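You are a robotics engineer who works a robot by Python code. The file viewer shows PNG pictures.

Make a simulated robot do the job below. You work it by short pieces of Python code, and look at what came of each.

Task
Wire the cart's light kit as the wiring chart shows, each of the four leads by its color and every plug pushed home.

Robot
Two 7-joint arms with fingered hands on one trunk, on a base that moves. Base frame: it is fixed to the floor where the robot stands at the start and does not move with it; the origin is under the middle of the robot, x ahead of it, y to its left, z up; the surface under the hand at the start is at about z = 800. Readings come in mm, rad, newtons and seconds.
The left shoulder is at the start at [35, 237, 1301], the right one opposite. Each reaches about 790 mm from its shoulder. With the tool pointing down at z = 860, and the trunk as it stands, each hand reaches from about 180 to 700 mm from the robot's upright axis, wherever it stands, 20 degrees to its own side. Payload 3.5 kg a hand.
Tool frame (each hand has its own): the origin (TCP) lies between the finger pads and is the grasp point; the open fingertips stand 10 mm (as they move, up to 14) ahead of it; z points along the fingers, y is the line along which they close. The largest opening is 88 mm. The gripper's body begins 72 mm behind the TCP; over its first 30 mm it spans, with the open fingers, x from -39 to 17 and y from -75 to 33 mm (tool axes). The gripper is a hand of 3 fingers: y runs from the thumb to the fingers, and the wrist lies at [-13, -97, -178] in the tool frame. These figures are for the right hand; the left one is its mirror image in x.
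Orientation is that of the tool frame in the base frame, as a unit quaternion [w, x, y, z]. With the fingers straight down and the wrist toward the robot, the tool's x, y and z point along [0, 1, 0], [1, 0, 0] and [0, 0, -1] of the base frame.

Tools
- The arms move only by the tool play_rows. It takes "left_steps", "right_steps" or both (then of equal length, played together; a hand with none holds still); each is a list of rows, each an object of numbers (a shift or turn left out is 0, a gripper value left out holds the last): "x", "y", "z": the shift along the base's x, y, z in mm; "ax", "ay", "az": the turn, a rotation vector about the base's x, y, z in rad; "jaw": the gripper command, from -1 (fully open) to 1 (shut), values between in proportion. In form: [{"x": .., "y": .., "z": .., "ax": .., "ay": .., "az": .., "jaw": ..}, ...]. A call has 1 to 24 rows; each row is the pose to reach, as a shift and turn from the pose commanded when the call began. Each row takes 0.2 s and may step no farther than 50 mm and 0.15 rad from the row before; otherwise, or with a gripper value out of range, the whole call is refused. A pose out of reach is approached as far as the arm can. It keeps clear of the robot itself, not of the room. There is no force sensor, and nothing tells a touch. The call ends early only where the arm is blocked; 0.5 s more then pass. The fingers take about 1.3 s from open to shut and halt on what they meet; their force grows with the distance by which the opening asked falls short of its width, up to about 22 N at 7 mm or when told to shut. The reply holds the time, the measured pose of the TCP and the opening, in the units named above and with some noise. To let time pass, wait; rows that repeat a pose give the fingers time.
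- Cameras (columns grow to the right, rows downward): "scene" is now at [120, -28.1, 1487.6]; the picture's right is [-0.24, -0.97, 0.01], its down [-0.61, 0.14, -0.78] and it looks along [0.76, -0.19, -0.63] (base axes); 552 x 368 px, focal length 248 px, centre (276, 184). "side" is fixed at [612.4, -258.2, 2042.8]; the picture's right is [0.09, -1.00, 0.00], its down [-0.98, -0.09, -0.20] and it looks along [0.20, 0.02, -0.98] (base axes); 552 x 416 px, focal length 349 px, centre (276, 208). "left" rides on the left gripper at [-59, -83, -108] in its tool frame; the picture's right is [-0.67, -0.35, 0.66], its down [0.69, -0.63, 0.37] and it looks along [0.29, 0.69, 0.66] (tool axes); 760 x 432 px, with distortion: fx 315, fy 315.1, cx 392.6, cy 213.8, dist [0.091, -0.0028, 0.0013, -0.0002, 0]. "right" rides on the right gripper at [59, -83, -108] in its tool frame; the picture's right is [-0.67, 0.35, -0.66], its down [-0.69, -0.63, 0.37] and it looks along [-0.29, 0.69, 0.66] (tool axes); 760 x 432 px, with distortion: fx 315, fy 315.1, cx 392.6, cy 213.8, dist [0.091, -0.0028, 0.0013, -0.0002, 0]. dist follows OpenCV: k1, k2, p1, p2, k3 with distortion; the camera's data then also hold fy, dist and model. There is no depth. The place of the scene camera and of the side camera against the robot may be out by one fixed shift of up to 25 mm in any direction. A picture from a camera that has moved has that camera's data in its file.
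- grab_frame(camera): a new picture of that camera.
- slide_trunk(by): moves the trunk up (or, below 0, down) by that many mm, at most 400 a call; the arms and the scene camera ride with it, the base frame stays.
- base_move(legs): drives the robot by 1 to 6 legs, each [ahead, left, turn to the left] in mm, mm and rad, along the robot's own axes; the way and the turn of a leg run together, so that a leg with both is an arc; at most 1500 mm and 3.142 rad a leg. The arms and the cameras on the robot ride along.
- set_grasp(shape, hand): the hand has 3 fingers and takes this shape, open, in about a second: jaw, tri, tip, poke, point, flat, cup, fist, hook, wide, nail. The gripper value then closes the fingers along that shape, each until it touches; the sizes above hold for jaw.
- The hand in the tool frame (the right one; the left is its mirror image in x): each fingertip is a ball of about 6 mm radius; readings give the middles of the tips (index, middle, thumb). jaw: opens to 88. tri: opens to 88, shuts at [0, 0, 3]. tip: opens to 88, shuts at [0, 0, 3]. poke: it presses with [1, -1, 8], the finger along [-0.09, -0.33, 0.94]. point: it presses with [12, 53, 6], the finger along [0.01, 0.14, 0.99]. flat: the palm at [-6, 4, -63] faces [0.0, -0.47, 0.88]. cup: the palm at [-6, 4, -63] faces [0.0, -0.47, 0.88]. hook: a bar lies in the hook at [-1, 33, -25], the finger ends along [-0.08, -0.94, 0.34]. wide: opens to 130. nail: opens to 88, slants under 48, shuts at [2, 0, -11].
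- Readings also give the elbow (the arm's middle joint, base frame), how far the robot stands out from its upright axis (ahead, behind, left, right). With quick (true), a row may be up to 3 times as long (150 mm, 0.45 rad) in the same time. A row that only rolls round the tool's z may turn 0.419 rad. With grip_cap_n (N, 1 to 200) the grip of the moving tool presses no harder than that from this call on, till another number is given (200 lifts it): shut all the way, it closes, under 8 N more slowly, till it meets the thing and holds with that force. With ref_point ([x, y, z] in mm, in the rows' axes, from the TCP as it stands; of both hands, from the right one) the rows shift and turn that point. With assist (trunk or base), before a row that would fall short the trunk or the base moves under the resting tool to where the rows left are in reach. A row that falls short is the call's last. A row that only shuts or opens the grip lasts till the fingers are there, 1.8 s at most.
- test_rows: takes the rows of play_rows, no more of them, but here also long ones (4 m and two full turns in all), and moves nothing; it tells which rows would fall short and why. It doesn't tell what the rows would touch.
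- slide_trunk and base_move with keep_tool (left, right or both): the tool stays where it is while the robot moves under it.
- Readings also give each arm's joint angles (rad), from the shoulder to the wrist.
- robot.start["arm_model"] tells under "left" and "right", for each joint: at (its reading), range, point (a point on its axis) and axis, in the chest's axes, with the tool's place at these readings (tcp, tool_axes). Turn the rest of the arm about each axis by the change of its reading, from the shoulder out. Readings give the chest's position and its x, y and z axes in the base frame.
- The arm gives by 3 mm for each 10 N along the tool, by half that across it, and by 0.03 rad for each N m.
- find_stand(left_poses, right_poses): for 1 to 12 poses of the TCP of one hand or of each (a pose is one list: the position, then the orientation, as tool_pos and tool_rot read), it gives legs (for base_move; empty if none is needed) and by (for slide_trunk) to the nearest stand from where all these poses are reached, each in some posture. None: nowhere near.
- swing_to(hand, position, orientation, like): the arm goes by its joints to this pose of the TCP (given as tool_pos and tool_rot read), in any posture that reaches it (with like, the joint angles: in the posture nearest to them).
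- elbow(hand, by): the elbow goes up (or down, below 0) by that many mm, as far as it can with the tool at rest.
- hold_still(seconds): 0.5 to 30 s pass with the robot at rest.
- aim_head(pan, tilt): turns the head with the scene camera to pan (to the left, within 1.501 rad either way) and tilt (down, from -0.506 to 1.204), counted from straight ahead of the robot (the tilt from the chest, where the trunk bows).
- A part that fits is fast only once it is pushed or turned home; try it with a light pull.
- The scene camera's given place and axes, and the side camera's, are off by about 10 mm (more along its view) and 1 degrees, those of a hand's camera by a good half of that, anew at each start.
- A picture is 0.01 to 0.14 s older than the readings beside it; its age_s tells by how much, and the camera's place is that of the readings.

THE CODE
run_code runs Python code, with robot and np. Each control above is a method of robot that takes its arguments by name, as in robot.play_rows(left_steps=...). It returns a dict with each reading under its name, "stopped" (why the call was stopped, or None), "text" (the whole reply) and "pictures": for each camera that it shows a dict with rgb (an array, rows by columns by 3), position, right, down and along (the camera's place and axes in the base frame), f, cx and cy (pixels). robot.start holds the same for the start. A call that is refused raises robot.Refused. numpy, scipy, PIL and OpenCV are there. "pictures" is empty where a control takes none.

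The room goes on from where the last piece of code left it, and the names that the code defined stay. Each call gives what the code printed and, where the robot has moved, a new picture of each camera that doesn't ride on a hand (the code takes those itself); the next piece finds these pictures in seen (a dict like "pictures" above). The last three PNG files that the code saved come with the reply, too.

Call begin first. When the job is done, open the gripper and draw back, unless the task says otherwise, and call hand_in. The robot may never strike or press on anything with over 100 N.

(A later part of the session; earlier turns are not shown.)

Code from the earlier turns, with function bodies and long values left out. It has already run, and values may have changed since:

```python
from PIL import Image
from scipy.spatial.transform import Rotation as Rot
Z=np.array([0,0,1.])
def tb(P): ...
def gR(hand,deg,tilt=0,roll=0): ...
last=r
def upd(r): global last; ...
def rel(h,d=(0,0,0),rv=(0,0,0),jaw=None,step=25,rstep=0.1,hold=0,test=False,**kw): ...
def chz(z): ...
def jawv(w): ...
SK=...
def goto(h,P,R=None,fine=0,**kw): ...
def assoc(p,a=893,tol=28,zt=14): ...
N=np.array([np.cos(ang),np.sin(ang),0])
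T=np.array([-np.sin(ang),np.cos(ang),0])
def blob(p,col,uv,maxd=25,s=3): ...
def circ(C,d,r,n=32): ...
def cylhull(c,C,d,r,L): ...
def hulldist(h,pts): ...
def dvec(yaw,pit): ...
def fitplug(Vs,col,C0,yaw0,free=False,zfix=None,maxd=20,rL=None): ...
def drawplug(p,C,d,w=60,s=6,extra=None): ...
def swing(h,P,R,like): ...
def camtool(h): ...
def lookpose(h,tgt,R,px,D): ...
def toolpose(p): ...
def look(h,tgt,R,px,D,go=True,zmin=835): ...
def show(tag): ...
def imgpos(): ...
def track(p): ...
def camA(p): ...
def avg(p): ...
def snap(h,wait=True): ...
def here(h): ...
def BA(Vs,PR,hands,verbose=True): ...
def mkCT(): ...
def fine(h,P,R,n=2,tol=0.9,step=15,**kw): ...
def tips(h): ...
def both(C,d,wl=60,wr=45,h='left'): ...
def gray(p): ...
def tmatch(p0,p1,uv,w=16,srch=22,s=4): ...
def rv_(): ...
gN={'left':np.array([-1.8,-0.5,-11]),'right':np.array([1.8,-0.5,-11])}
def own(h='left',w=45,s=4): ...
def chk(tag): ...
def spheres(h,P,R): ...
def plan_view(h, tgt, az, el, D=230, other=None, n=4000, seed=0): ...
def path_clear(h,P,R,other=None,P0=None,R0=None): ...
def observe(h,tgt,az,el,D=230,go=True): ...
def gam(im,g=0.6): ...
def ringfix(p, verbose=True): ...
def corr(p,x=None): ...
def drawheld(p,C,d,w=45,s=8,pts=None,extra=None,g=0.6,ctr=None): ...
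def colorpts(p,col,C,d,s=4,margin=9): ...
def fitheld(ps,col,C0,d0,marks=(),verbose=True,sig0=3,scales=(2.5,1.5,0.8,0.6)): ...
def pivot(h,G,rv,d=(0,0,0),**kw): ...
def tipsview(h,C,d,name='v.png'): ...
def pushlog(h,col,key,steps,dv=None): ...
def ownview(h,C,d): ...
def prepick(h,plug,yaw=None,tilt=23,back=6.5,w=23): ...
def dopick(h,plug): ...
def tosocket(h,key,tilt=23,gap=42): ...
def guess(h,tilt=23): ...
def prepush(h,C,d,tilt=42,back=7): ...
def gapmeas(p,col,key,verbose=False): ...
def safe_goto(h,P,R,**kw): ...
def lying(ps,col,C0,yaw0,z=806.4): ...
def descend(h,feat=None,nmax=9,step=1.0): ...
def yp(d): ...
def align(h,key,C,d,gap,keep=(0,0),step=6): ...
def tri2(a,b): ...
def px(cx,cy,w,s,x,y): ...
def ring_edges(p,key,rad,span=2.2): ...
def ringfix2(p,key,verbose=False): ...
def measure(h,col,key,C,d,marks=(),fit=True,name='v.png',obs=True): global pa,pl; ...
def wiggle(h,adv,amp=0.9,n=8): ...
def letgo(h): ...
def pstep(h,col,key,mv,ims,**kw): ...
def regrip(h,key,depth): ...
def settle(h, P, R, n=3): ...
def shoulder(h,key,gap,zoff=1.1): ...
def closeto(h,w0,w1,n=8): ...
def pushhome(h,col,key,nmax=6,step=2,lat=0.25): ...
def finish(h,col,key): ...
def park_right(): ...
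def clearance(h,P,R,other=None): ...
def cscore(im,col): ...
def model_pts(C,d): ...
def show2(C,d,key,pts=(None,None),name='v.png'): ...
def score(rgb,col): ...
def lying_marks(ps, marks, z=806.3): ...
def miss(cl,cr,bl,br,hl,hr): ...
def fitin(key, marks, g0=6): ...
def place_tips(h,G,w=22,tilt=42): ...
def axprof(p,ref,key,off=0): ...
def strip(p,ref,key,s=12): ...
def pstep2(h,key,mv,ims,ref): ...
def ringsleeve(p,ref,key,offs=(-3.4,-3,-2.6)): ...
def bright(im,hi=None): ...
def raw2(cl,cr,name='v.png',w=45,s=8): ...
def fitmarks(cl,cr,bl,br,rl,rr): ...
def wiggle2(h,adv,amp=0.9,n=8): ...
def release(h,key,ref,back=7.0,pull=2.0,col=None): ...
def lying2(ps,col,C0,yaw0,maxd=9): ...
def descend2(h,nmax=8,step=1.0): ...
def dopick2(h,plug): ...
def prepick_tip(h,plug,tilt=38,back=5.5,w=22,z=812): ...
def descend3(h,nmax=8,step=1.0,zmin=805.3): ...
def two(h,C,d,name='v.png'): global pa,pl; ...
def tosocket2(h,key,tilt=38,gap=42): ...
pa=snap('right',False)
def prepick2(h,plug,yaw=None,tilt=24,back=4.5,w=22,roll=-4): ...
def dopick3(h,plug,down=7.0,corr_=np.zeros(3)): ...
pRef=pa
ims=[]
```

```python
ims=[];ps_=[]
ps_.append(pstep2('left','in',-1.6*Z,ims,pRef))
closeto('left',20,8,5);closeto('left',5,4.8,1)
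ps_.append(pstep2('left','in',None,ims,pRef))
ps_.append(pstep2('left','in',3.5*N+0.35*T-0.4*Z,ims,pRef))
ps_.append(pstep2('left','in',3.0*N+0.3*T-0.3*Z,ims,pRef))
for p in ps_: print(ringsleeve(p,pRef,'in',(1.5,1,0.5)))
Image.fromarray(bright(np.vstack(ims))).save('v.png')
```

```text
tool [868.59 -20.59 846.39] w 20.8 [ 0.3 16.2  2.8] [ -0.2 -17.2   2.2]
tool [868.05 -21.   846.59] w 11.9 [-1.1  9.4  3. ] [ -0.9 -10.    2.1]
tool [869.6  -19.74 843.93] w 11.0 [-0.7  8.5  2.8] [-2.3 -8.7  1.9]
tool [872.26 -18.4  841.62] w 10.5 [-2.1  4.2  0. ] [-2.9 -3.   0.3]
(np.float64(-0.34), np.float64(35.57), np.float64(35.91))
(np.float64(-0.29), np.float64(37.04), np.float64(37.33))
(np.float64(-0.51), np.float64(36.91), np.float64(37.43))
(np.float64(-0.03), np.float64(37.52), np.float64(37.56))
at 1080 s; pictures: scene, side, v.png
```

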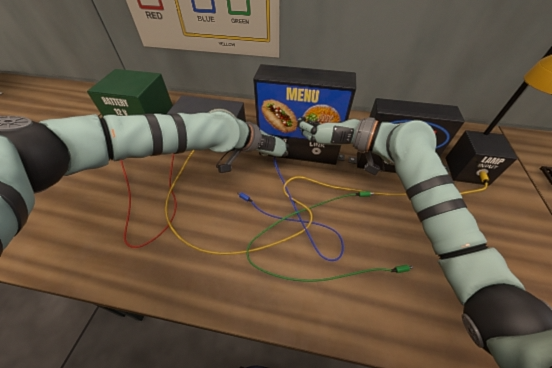

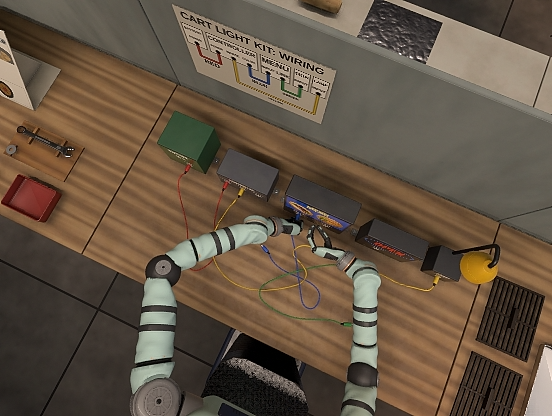

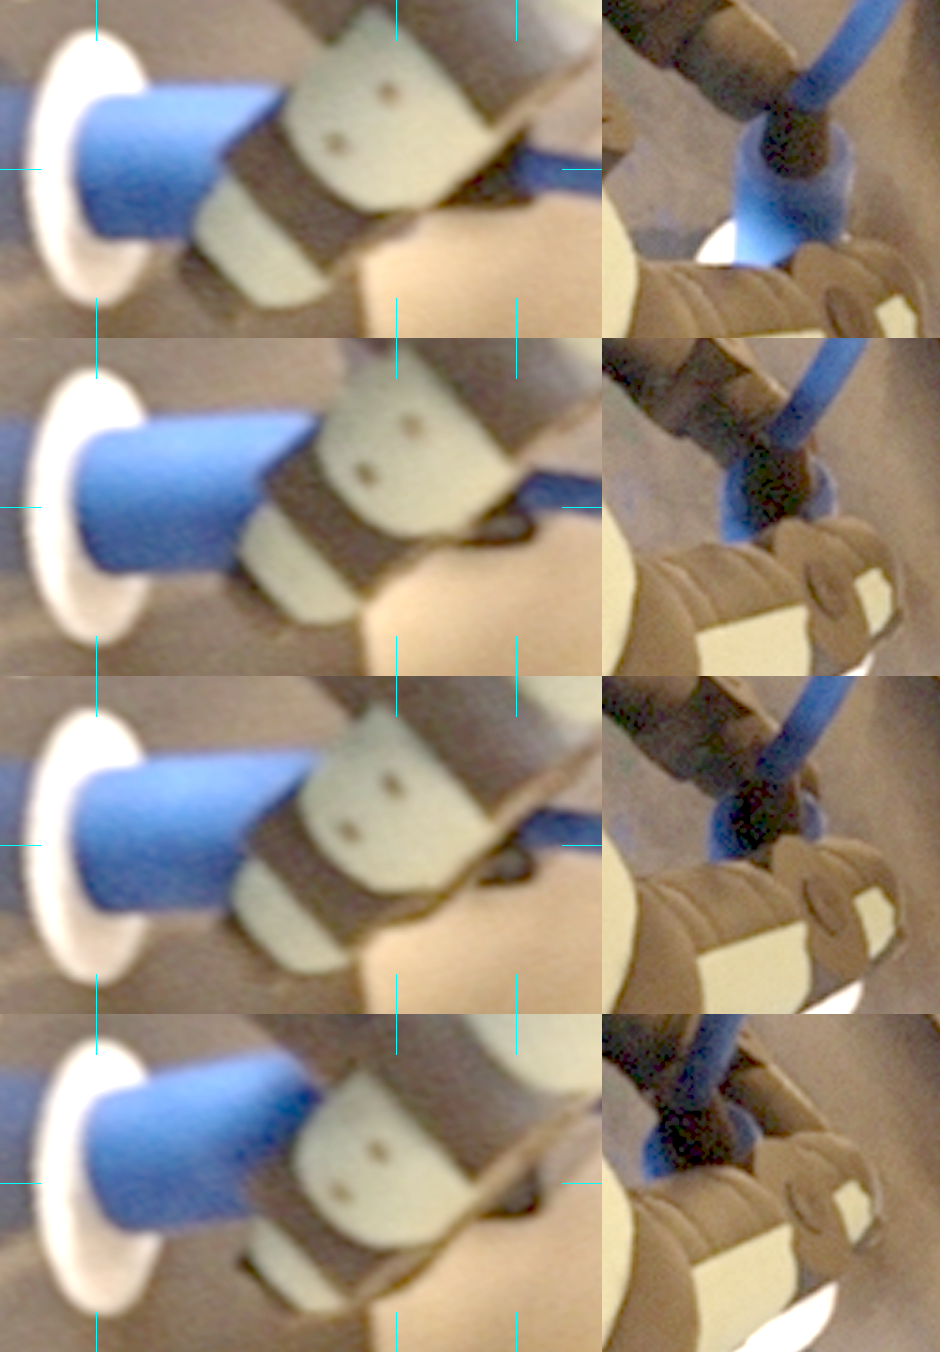

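```python
ims=[];ps_=[]
rel('left',jaw=jawv(22));rel('left',jaw=jawv(22),hold=1)
ps_.append(pstep2('left','in',None,ims,pRef))
rel('left',-8*N+10*Z-0.6*T,step=5);rel('left',-20*N+14*Z,step=10,hold=1)
ps_.append(pstep2('left','in',None,ims,pRef))
C,d=measure('left','blue','in',SK['in']-N*13.8,N,name='v0.png');print('gap',gapmeas(pa,'blue','in',True))
Image.fromarray(bright(np.vstack(ims))).save('v.png')
```

```text
tool [874.84 -18.56 846.07] w 18.3 [-0.1 16.7  3.6] [  0.1 -18.3   2.8]
tool [847.41 -17.86 869.6 ] w 18.3 [-0.1 16.7  3.6] [  0.1 -18.3   2.8]
ring left 32 [-0.7  -0.53 -0.21] 0.05
ring right 58 [ 1.89 -0.93  0.  ] 0.11
held [875.49 -19.75 846.78] yaw,pitch [ 0.17 -3.41] tip [897.75 -19.68 845.45] sd [0.23 0.14 0.08 0.99 0.65]
tip-socket [ 7.85 -0.14  0.11] w 18.3 tool [846.88 -18.71 870.2 ]
[1.7 1.8 1.9 2.1 2.3]
gap 1.9000000000000004
at 1084 s; pictures: scene, side, v0.png, v.png
```

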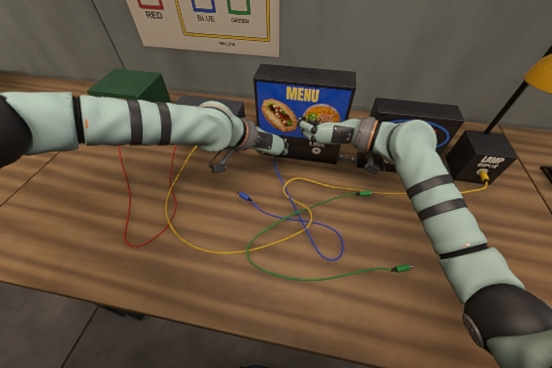

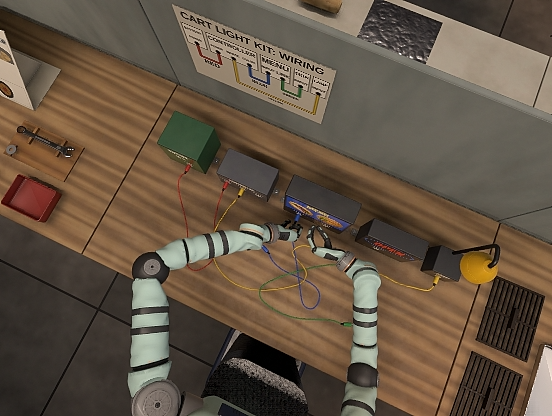

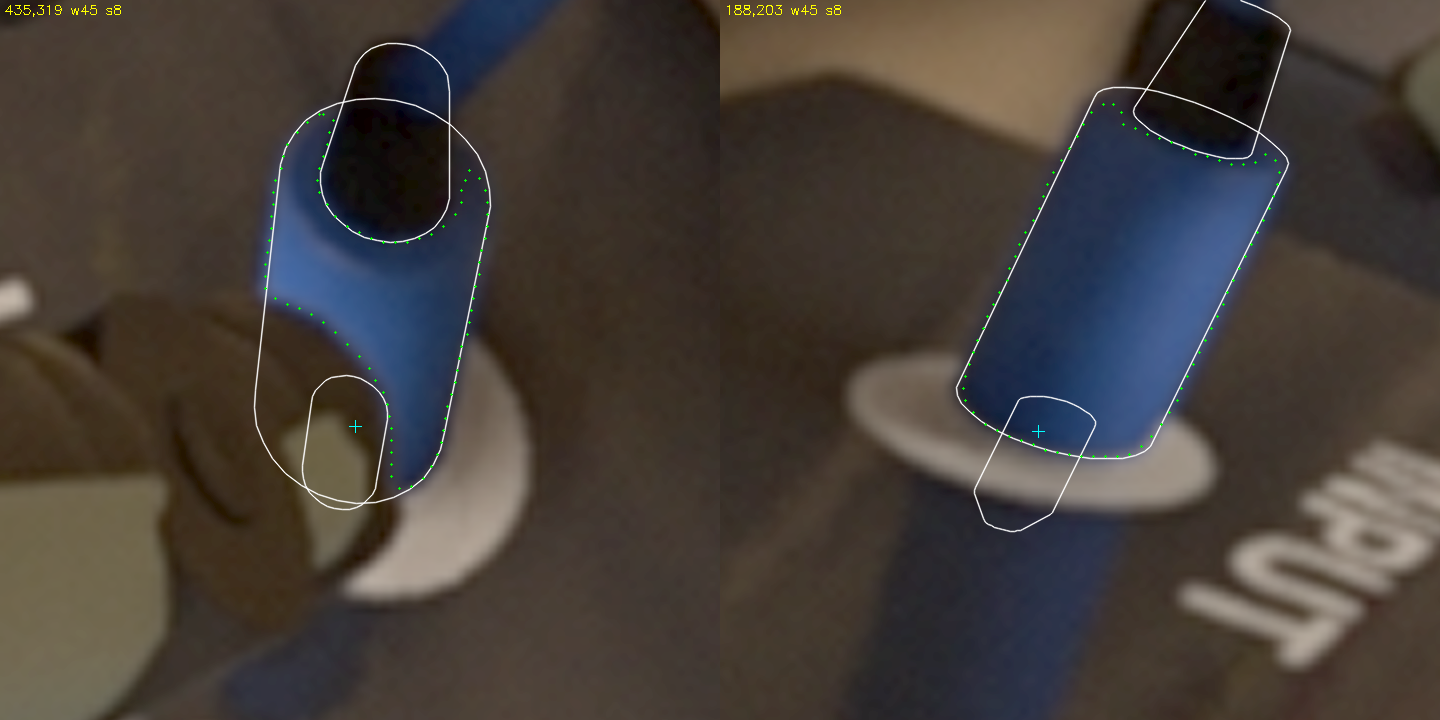

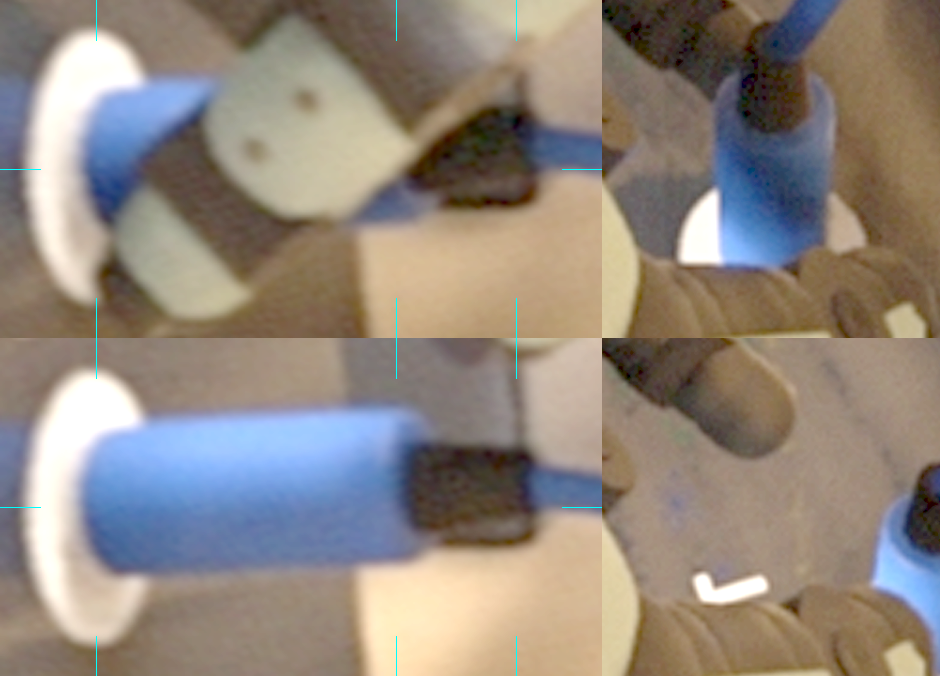

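```python
pRef=pa
place_tips('left',C-d*6.5+Z*0.4,w=20)
ims=[];pstep2('left','in',None,ims,pRef)
Image.fromarray(bright(np.vstack(ims))).save('v.png')
```

```text
errors [array([ 0.1 , -0.61, -0.46]), array([-0.48, -0.56, -0.06]), array([-1.19, -0.71,  0.68]), array([-1.46, -0.85,  1.56])] now [-0.29 -1.42  0.15]
tool [867.26 -21.98 849.77] w 18.1 [-0.1 16.7  3.6] [  0.4 -17.9   2.8]
at 1088 s; pictures: scene, side, v.png
```

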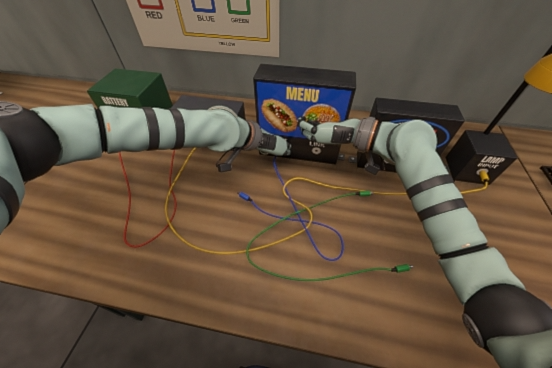

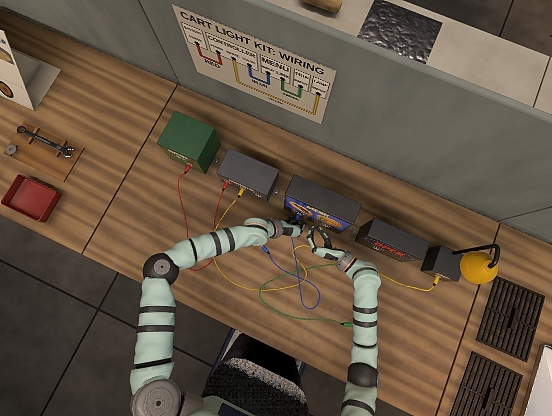

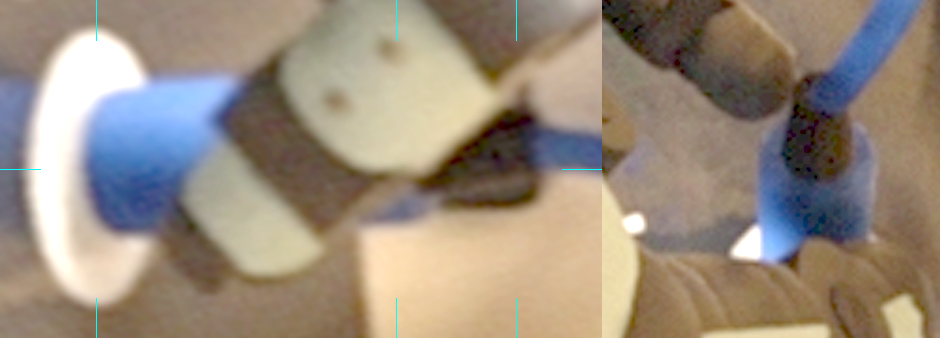

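```python
ims=[]
rel('left',0.7*T,hold=2)
closeto('left',20,8,5)
pstep2('left','in',None,ims,pRef)
closeto('left',5,4.8,1)
pstep2('left','in',None,ims,pRef)
Image.fromarray(bright(np.vstack(ims))).save('v.png')
```

```text
tool [867.98 -21.5  850.64] w 7.9 [-0.4 10.1  3.7] [ -0.9 -12.9   2.7]
tool [868.18 -21.44 850.75] w 7.8 [-1.9  7.9  3.3] [  0.2 -10.8   2.6]
at 1093 s; pictures: scene, side, v.png
```

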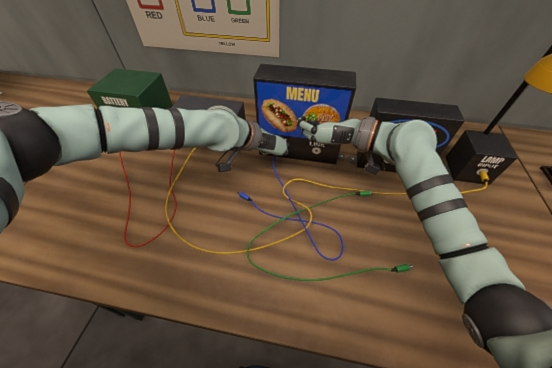

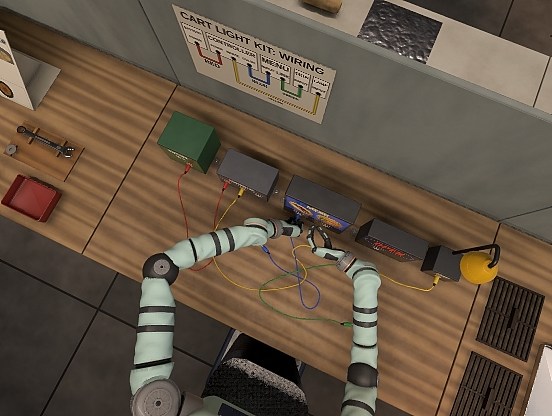

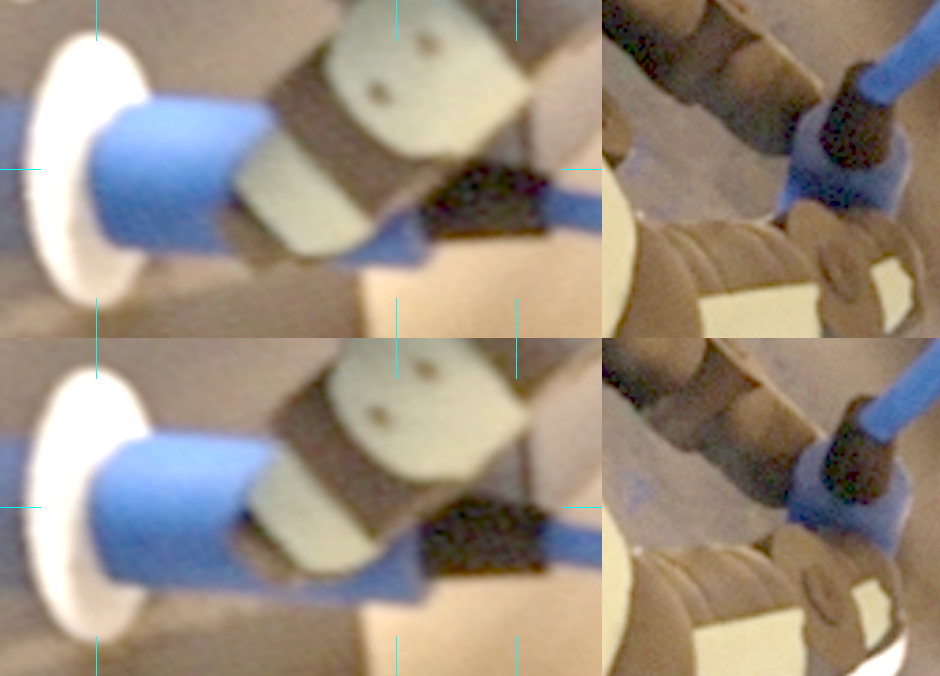

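```python
rel('left',jaw=jawv(22));rel('left',jaw=jawv(22),hold=1)
rel('left',-8*N+10*Z,step=5);rel('left',-20*N+14*Z,step=10,hold=1)
upd(robot.set_grasp(shape='nail',hand='left'));rel('left',jaw=jawv(22))
C,d=measure('left','blue','in',SK['in']-N*14.8-Z*0.5,dvec(0,3),name='v0.png');print('gap',gapmeas(pa,'blue','in',True))
pRef=pa
def place_nails(h,G,w=21,tilt=33,yaw=0):
    if last[h+'_shape']!='nail': upd(robot.set_grasp(shape='nail',hand=h))
    rel(h,jaw=jawv(w),grip_cap_n=200)
    Rp=gR(h,yaw,tilt,-4 if h=='left' else 4);Pp=G-Rp@gN[h]
    p0,R0=here(h);rel(h,Pp+Z*12-N*8-p0,Rot.from_matrix(Rp@R0.T).as_rotvec(),hold=2,step=10);es=[]
    for k in (4,3,2,1):
        es.append(here(h)[0]-(Pp+Z*3*k-N*2*k))
        rel(h,-Z*3+N*2-(np.mean(es,0) if k==1 else 0),hold=2)
    print('errors',[tb(e) for e in es],'now',tb(here(h)[0]-Pp))
place_nails('left',C-d*6+Z*0.7+T*1.0)
ims=[];pstep2('left','in',None,ims,pRef)
Image.fromarray(bright(np.vstack(ims))).save('v.png')
```

```text
ring left 57 [-0.53 -0.23 -0.24] 0.19
ring right 59 [ 1.66 -1.44  0.38] 0.18
held [875.11 -19.62 844.29] yaw,pitch [-0.27  4.27] tip [897.35 -19.73 845.95] sd [0.17 0.12 0.07 0.82 0.61]
tip-socket [ 7.45 -0.18  0.61] w 22.6 tool [838.92 -22.98 874.3 ]
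[3.1 2.8 2.7 2.5 2.5]
gap 2.7
errors [array([-0.91, -0.73, -1.52]), array([ 0.12,  0.78, -1.03]), array([-0.57,  0.93, -0.82]), array([-1.35,  0.84, -1.05])] now [-0.44 -0.17  0.64]
tool [876.19 -19.83 837.  ] w 21.4 [ -1.4  16.2 -11.1] [ -1.8 -17.2 -10.6]
at 1107 s; pictures: scene, side, v0.png, v.png
```

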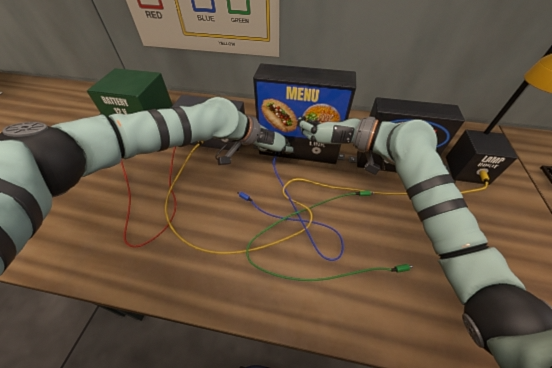

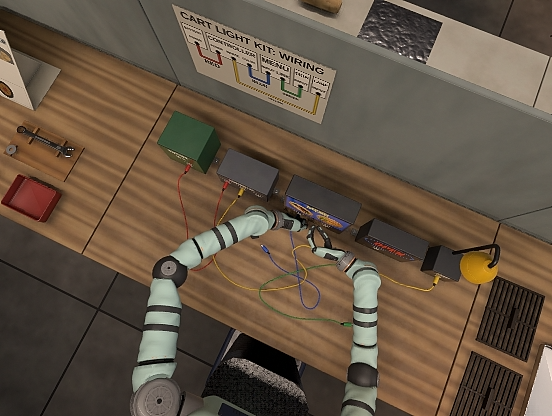

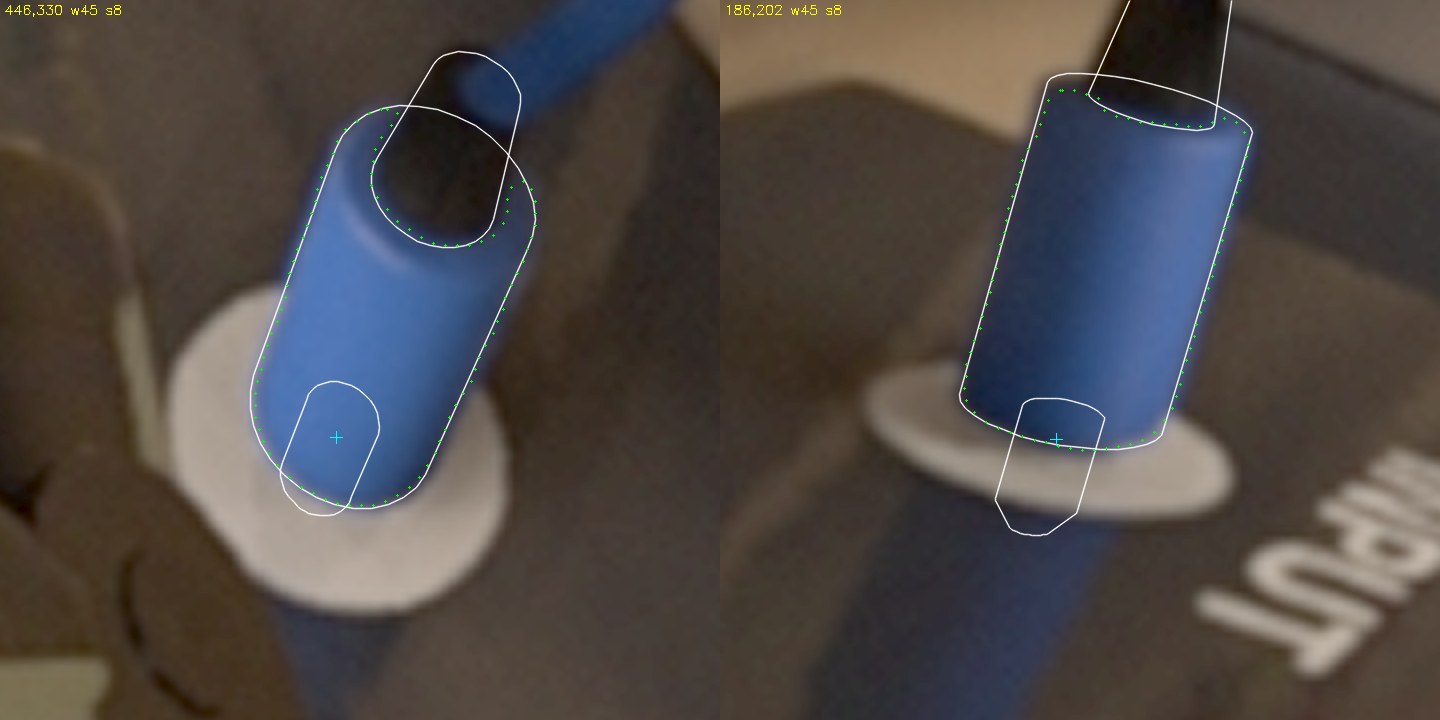

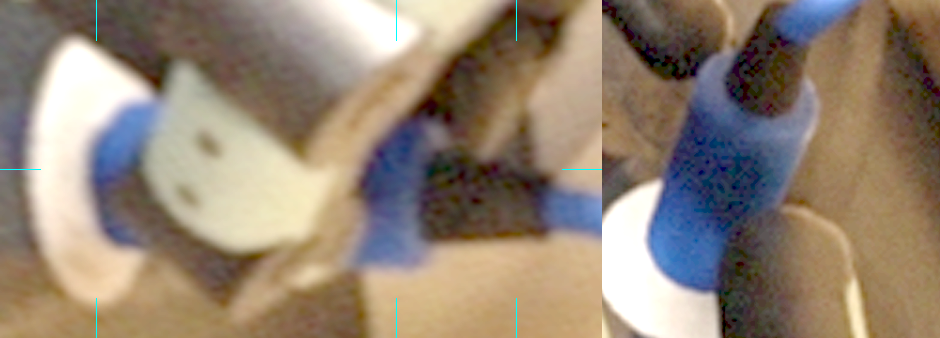

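```python
ims=[]
rel('left',jaw=1,grip_cap_n=7);rel('left',jaw=1,hold=2)
pstep2('left','in',None,ims,pRef)
Image.fromarray(bright(np.vstack(ims))).save('v.png')
```

```text
tool [877.15 -20.95 836.86] w 8.5 [-3.4  8.8 -9.4] [ -2.1 -11.8 -12.4]
at 1110 s; pictures: scene, side, v.png
```

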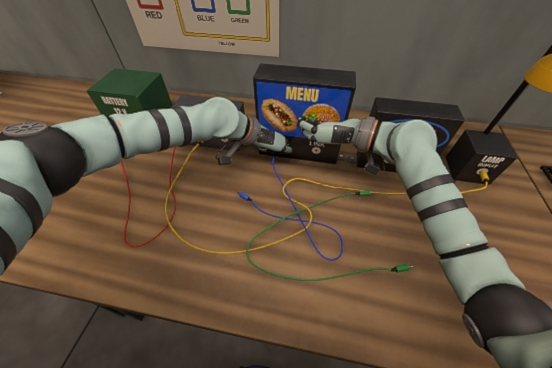

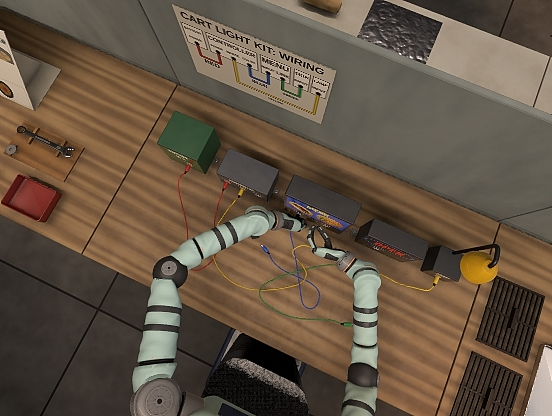

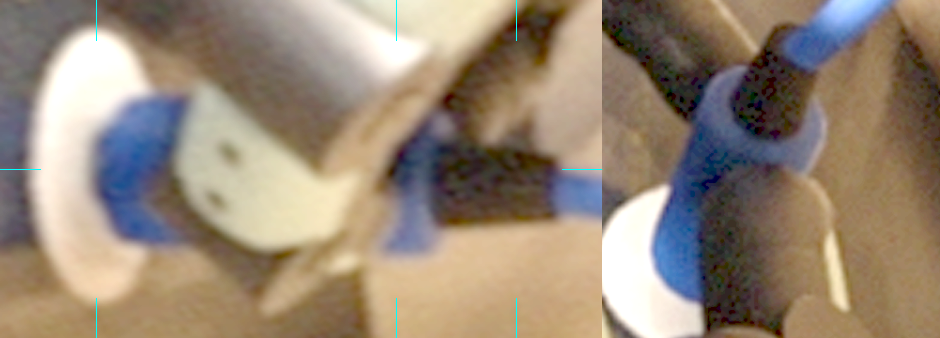

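```python
ims=[];ps_=[]
rel('left',1.2*Z-0.8*T+1.0*N,jaw=1,grip_cap_n=20,hold=2)
ps_.append(pstep2('left','in',2.5*N,ims,pRef))
wiggle('left',2.0,amp=0.6)
ps_.append(pstep2('left','in',None,ims,pRef))
for p in ps_: print(ringsleeve(p,pRef,'in',(1.5,1,0.5)))
Image.fromarray(bright(np.vstack(ims))).save('v.png')
```

```text
tool [878.79 -21.16 838.68] w 5.8 [-2.1  8.  -9.5] [ -3.1 -11.1 -12.7]
tool [880.14 -20.64 839.38] w 6.2 [-2.1  8.  -9.5] [ -3.1 -11.1 -12.7]
(np.float64(-0.35), np.float64(37.2), np.float64(37.55))
(np.float64(-0.57), np.float64(36.08), np.float64(36.65))
at 1114 s; pictures: scene, side, v.png
```

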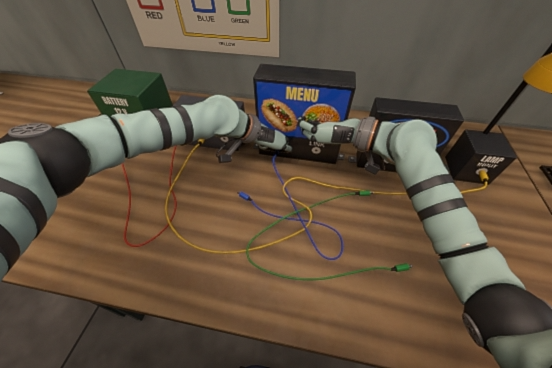

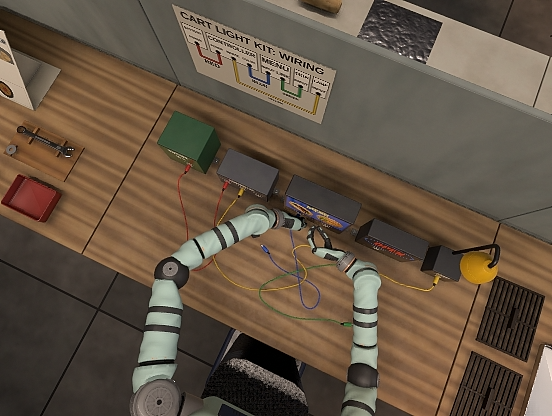

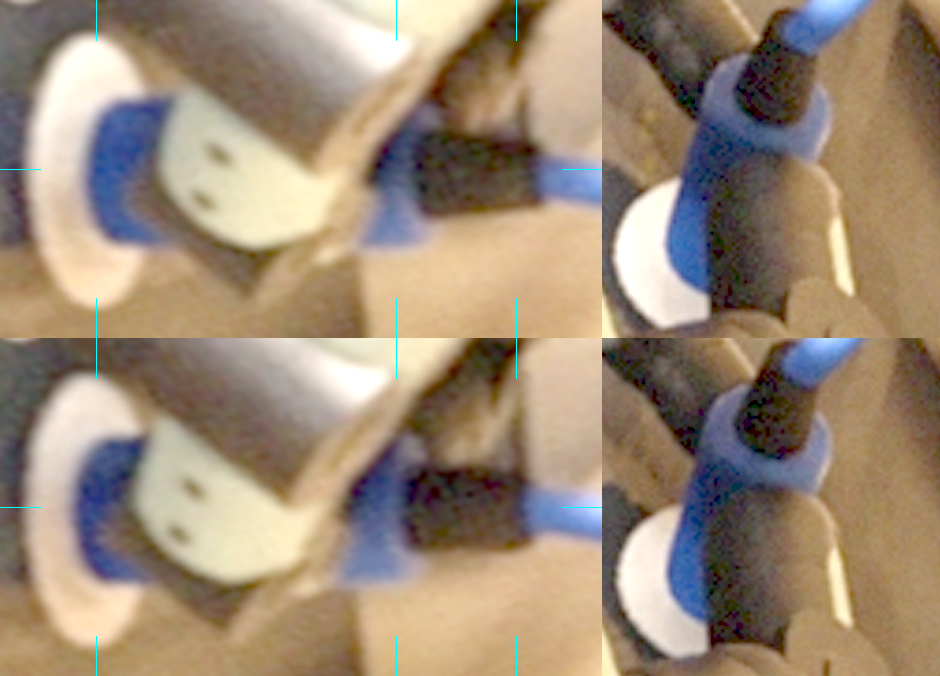

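```python
ims=[];ps_=[]
wiggle('left',1.8,amp=0.6)
ps_.append(pstep2('left','in',None,ims,pRef))
wiggle('left',1.5,amp=0.6)
ps_.append(pstep2('left','in',None,ims,pRef))
for p in ps_: print(ringsleeve(p,pRef,'in',(1.5,1,0.5)))
Image.fromarray(bright(np.vstack(ims))).save('v.png')
```

```text
tool [880.86 -21.38 839.17] w 7.3 [-2.1  8.  -9.5] [ -3.1 -12.2 -12.1]
tool [881.54 -21.44 838.78] w 7.7 [ -3.8   8.6 -11.4] [ -3.7 -12.3 -12.6]
(np.float64(-0.87), np.float64(36.45), np.float64(37.32))
(np.float64(-1.93), np.float64(37.2), np.float64(39.12))
at 1118 s; pictures: scene, side, v.png
```

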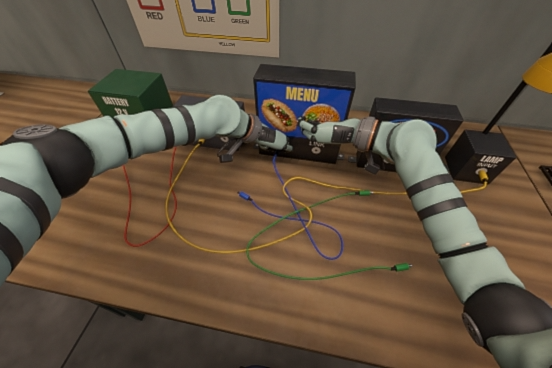

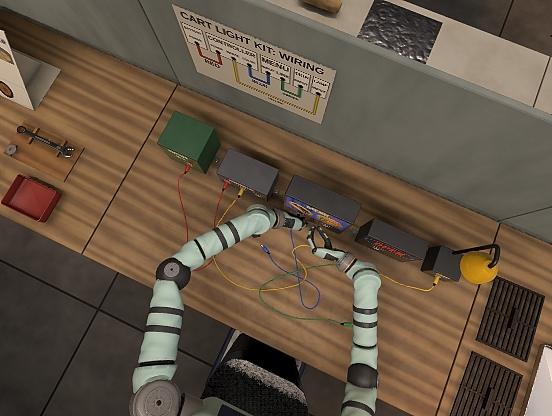

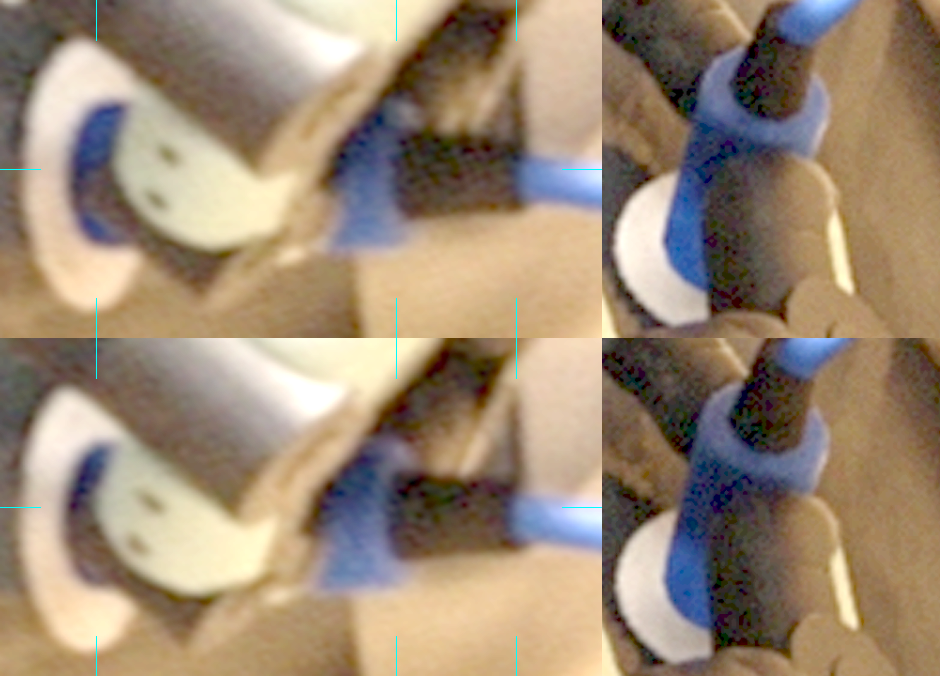

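```python
def release_n(h,key,ref,col,back=6.0,pull=1.8):
    ims=[];ps=[]
    pstep2(h,key,-back*N,ims,ref)
    pstep2(h,key,-pull*N,ims,ref)
    rel(h,(pull+4)*N,step=1.2,hold=2);rel(h,-2.5*N,step=1.5,hold=1)
    letgo(h)
    C,d=measure(h,col,key,SK[key]-N*13.6,N,name='v0.png');print('gap',gapmeas(pa,col,key,True))
    pstep2(h,key,None,ims,pa)
    Image.fromarray(bright(np.vstack(ims))).save('v.png');return pa
inHome=release_n('left','in',pRef,'blue')
```

```text
tool [879.81 -21.17 837.99] w 6.9 [ -2.9   7.6 -10. ] [ -2.9 -11.9 -11.1]
tool [879.31 -20.76 837.47] w 6.4 [ -2.9   7.6 -10. ] [ -1.8 -11.4 -11.8]
ring left 15 [-1.16 -0.96 -0.3 ] 0.13
ring right 58 [ 0.72 -1.16  0.1 ] 0.02
held [876.37 -18.5  845.19] yaw,pitch [-2.53  1.55] tip [898.64 -19.48 845.79] sd [0.26 0.2  0.1  1.52 0.75]
tip-socket [8.73 0.06 0.45] w 26.7 tool [838.68 -18.8  868.54]
[1.8 1.8 1.9 1.9 1.8]
gap 1.8000000000000007
tool [839.41 -17.97 867.29] w 26.7 [  0.   18.6 -10.3] [ -2.  -20.4 -11.7]
at 1128 s; pictures: scene, side, v0.png, v.png
```

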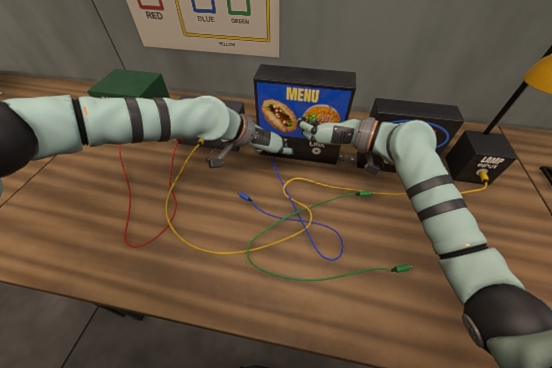

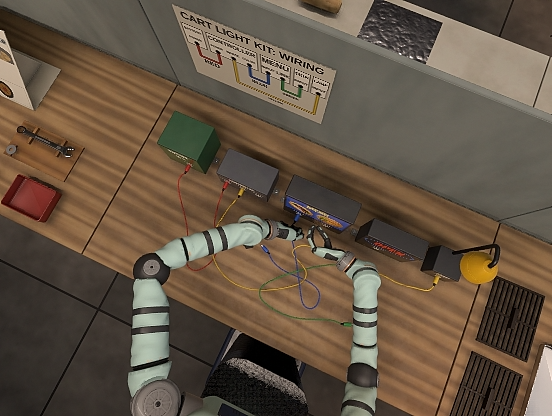

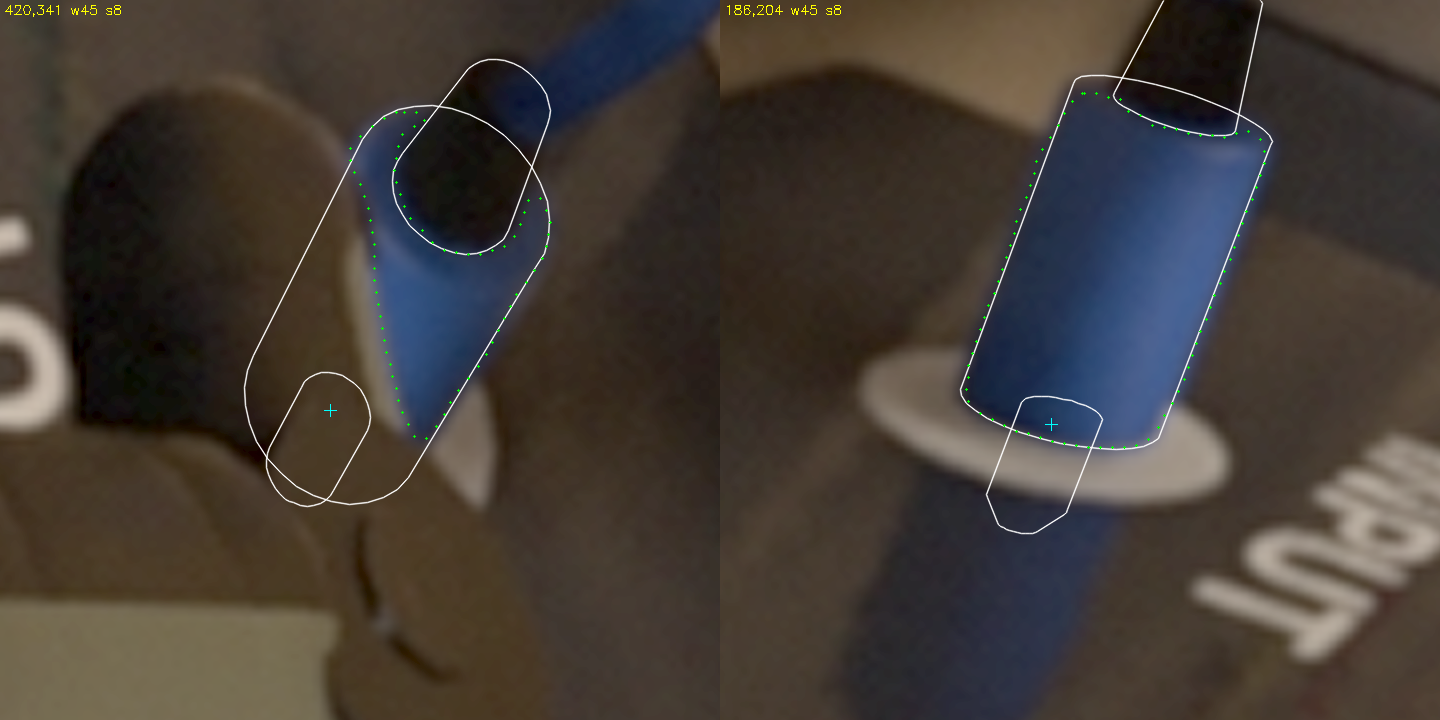

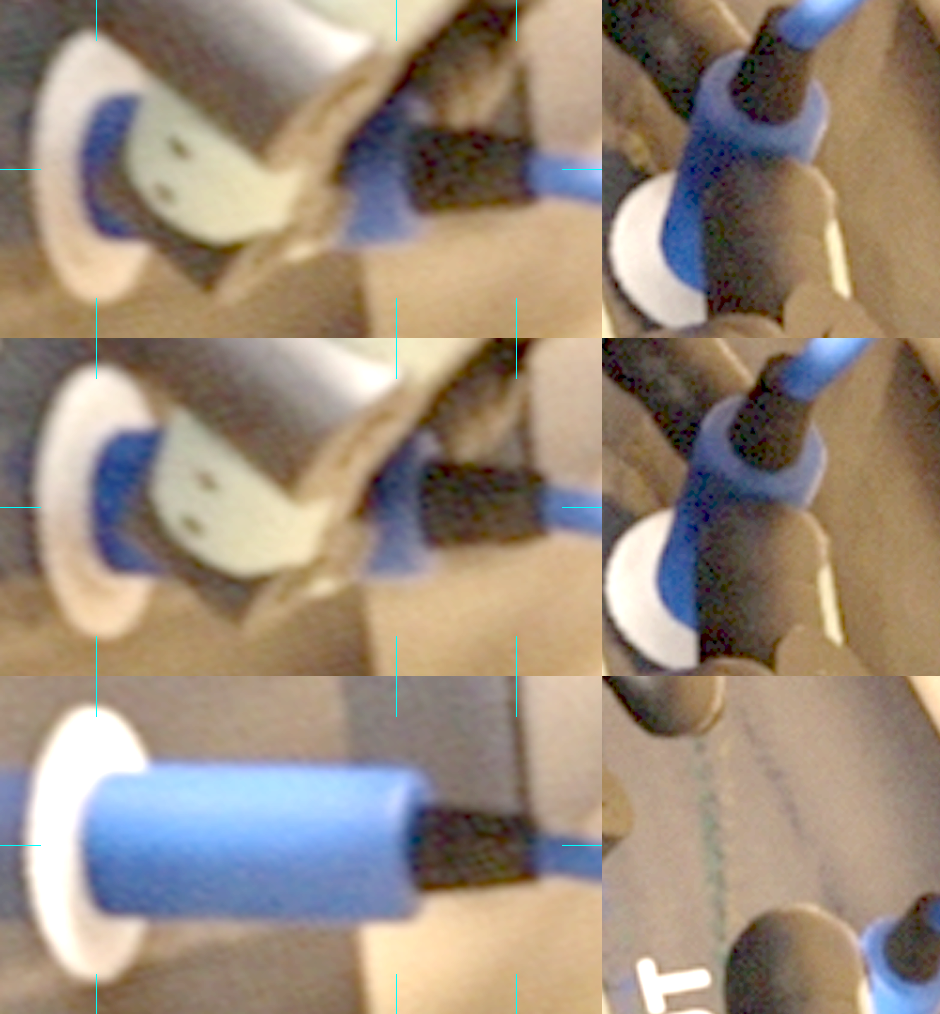

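```python
pRef=pa;ims=[]
place_nails('left',SK['in']-N*21+Z*0.2+T*0.8)
rel('left',jaw=1,grip_cap_n=7);rel('left',jaw=1,hold=2)
pstep2('left','in',None,ims,pRef)
rel('left',0.4*Z-0.5*T+1.0*N,jaw=1,grip_cap_n=20,hold=2)
pstep2('left','in',3.0*N,ims,pRef)
wiggle('left',2.0,amp=0.6)
pstep2('left','in',None,ims,pRef)
Image.fromarray(bright(np.vstack(ims))).save('v.png')
```

```text
errors [array([-1.05, -0.66, -0.57]), array([-0.79, -0.62,  0.04]), array([-0.37, -1.3 ,  0.7 ]), array([-1.31, -0.52,  1.93])] now [-0.78 -0.35  1.53]
tool [875.65 -20.17 839.66] w 8.0 [-4.1 10.5 -9.3] [ -1.8 -11.1 -12.5]
tool [877.36 -20.97 839.  ] w 6.6 [ -3.6   9.3 -10.2] [ -2.9 -12.7 -11.8]
tool [877.52 -21.71 840.63] w 7.6 [-2.7  9.3 -9.1] [ -4.5 -13.3 -12.5]
at 1139 s; pictures: scene, side, v.png
```

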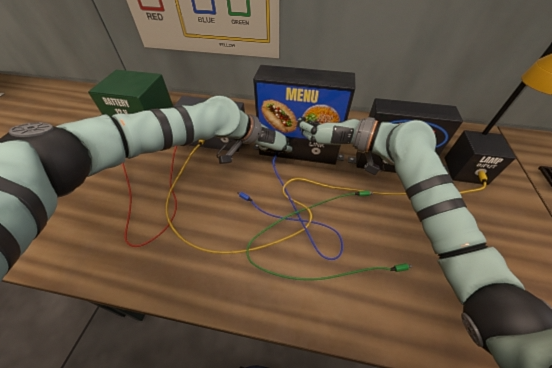

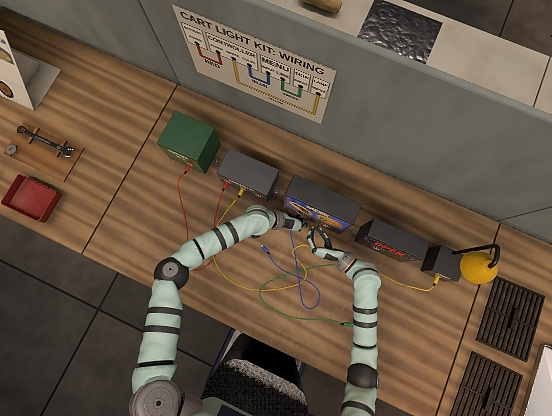

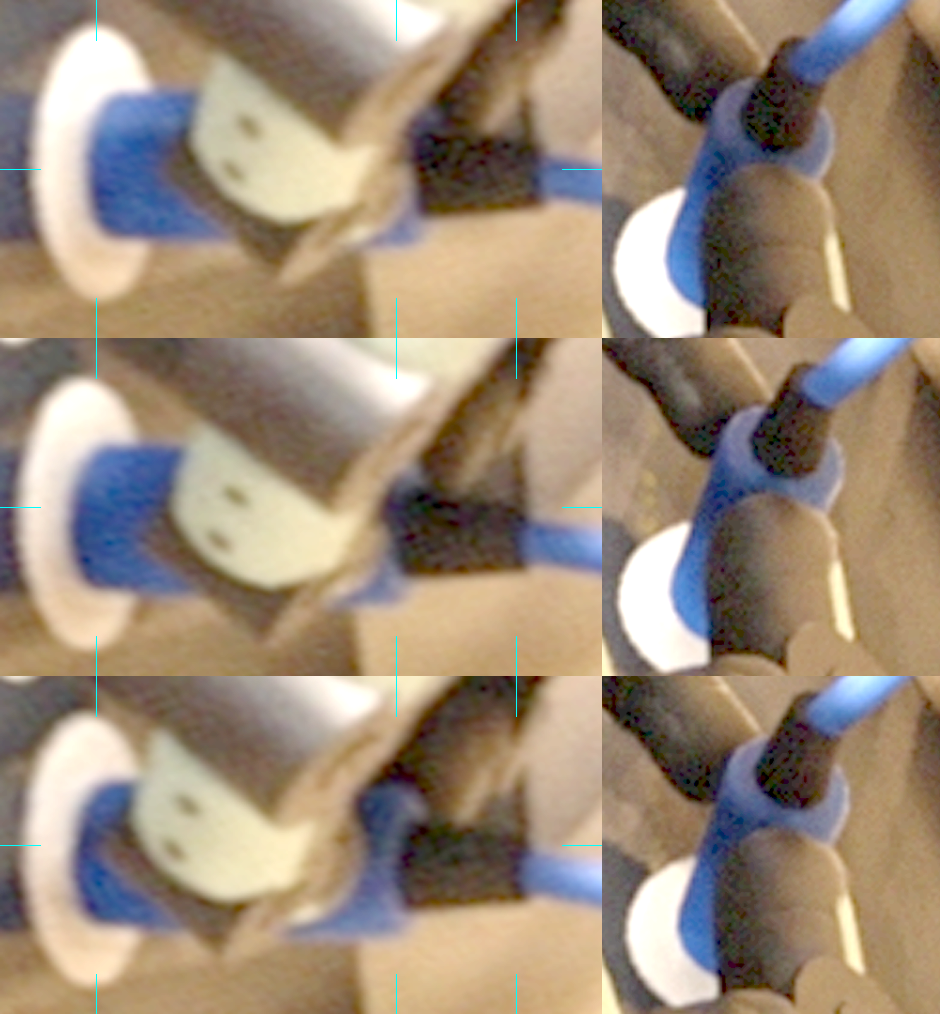

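```python
ims=[]
rel('left',-2.5*N,step=1.5,hold=1)
rel('left',jaw=jawv(20),grip_cap_n=200);rel('left',jaw=jawv(20),hold=1)
P,R=here('left');print(tb(P))
rel('left',-3.5*N-3.2*Z+0.3*T,step=1.5,hold=2)
rel('left',jaw=1,grip_cap_n=7);rel('left',jaw=1,hold=2)
pstep2('left','in',None,ims,pRef)
Image.fromarray(bright(np.vstack(ims))).save('v.png')
```

```text
[879.7  -20.19 837.36]
tool [875.31 -20.52 833.69] w 8.7 [ -3.4   7.7 -10.8] [ -1.8 -12.5 -11.8]
at 1145 s; pictures: scene, side, v.png
```

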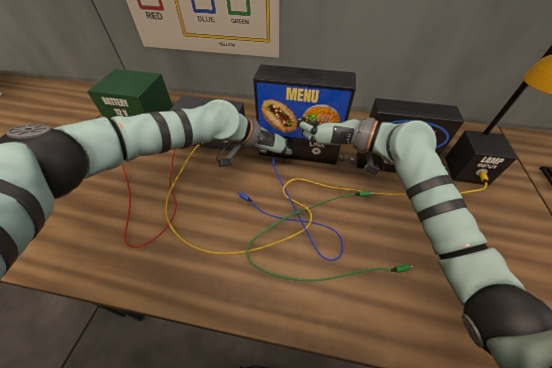

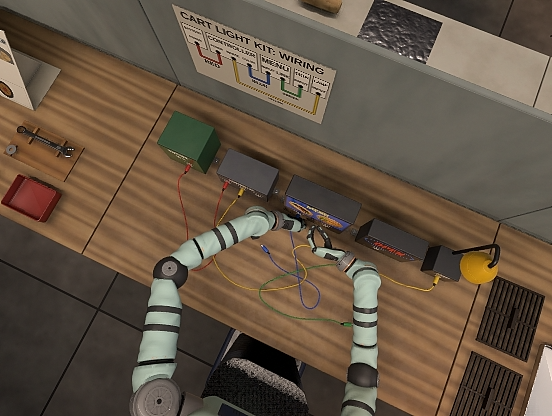

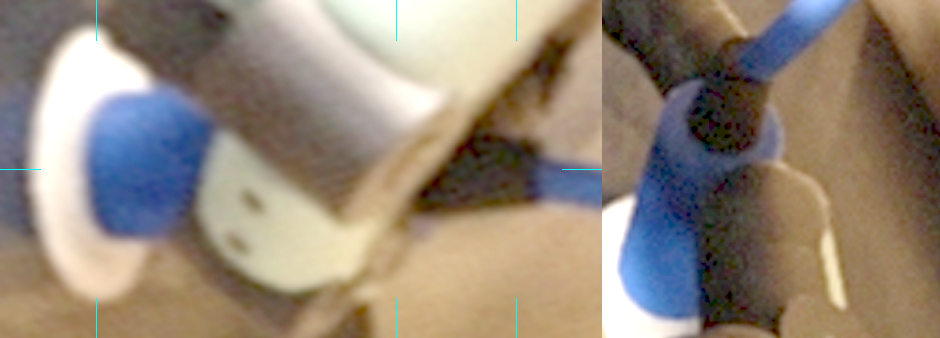

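```python
ims=[]
rel('left',1.0*N+0.5*Z,jaw=1,grip_cap_n=18,hold=2)
pstep2('left','in',None,ims,pRef)
pstep2('left','in',2.5*N+0.2*Z,ims,pRef)
Image.fromarray(bright(np.vstack(ims))).save('v.png')
```

```text
tool [876.27 -21.17 834.3 ] w 6.9 [ -4.2   6.3 -11.4] [ -1.9 -11.5 -12.5]
tool [877.28 -21.05 834.37] w 6.9 [ -4.2   6.3 -11.4] [ -3.3 -10.5 -14. ]
at 1147 s; pictures: scene, side, v.png
```

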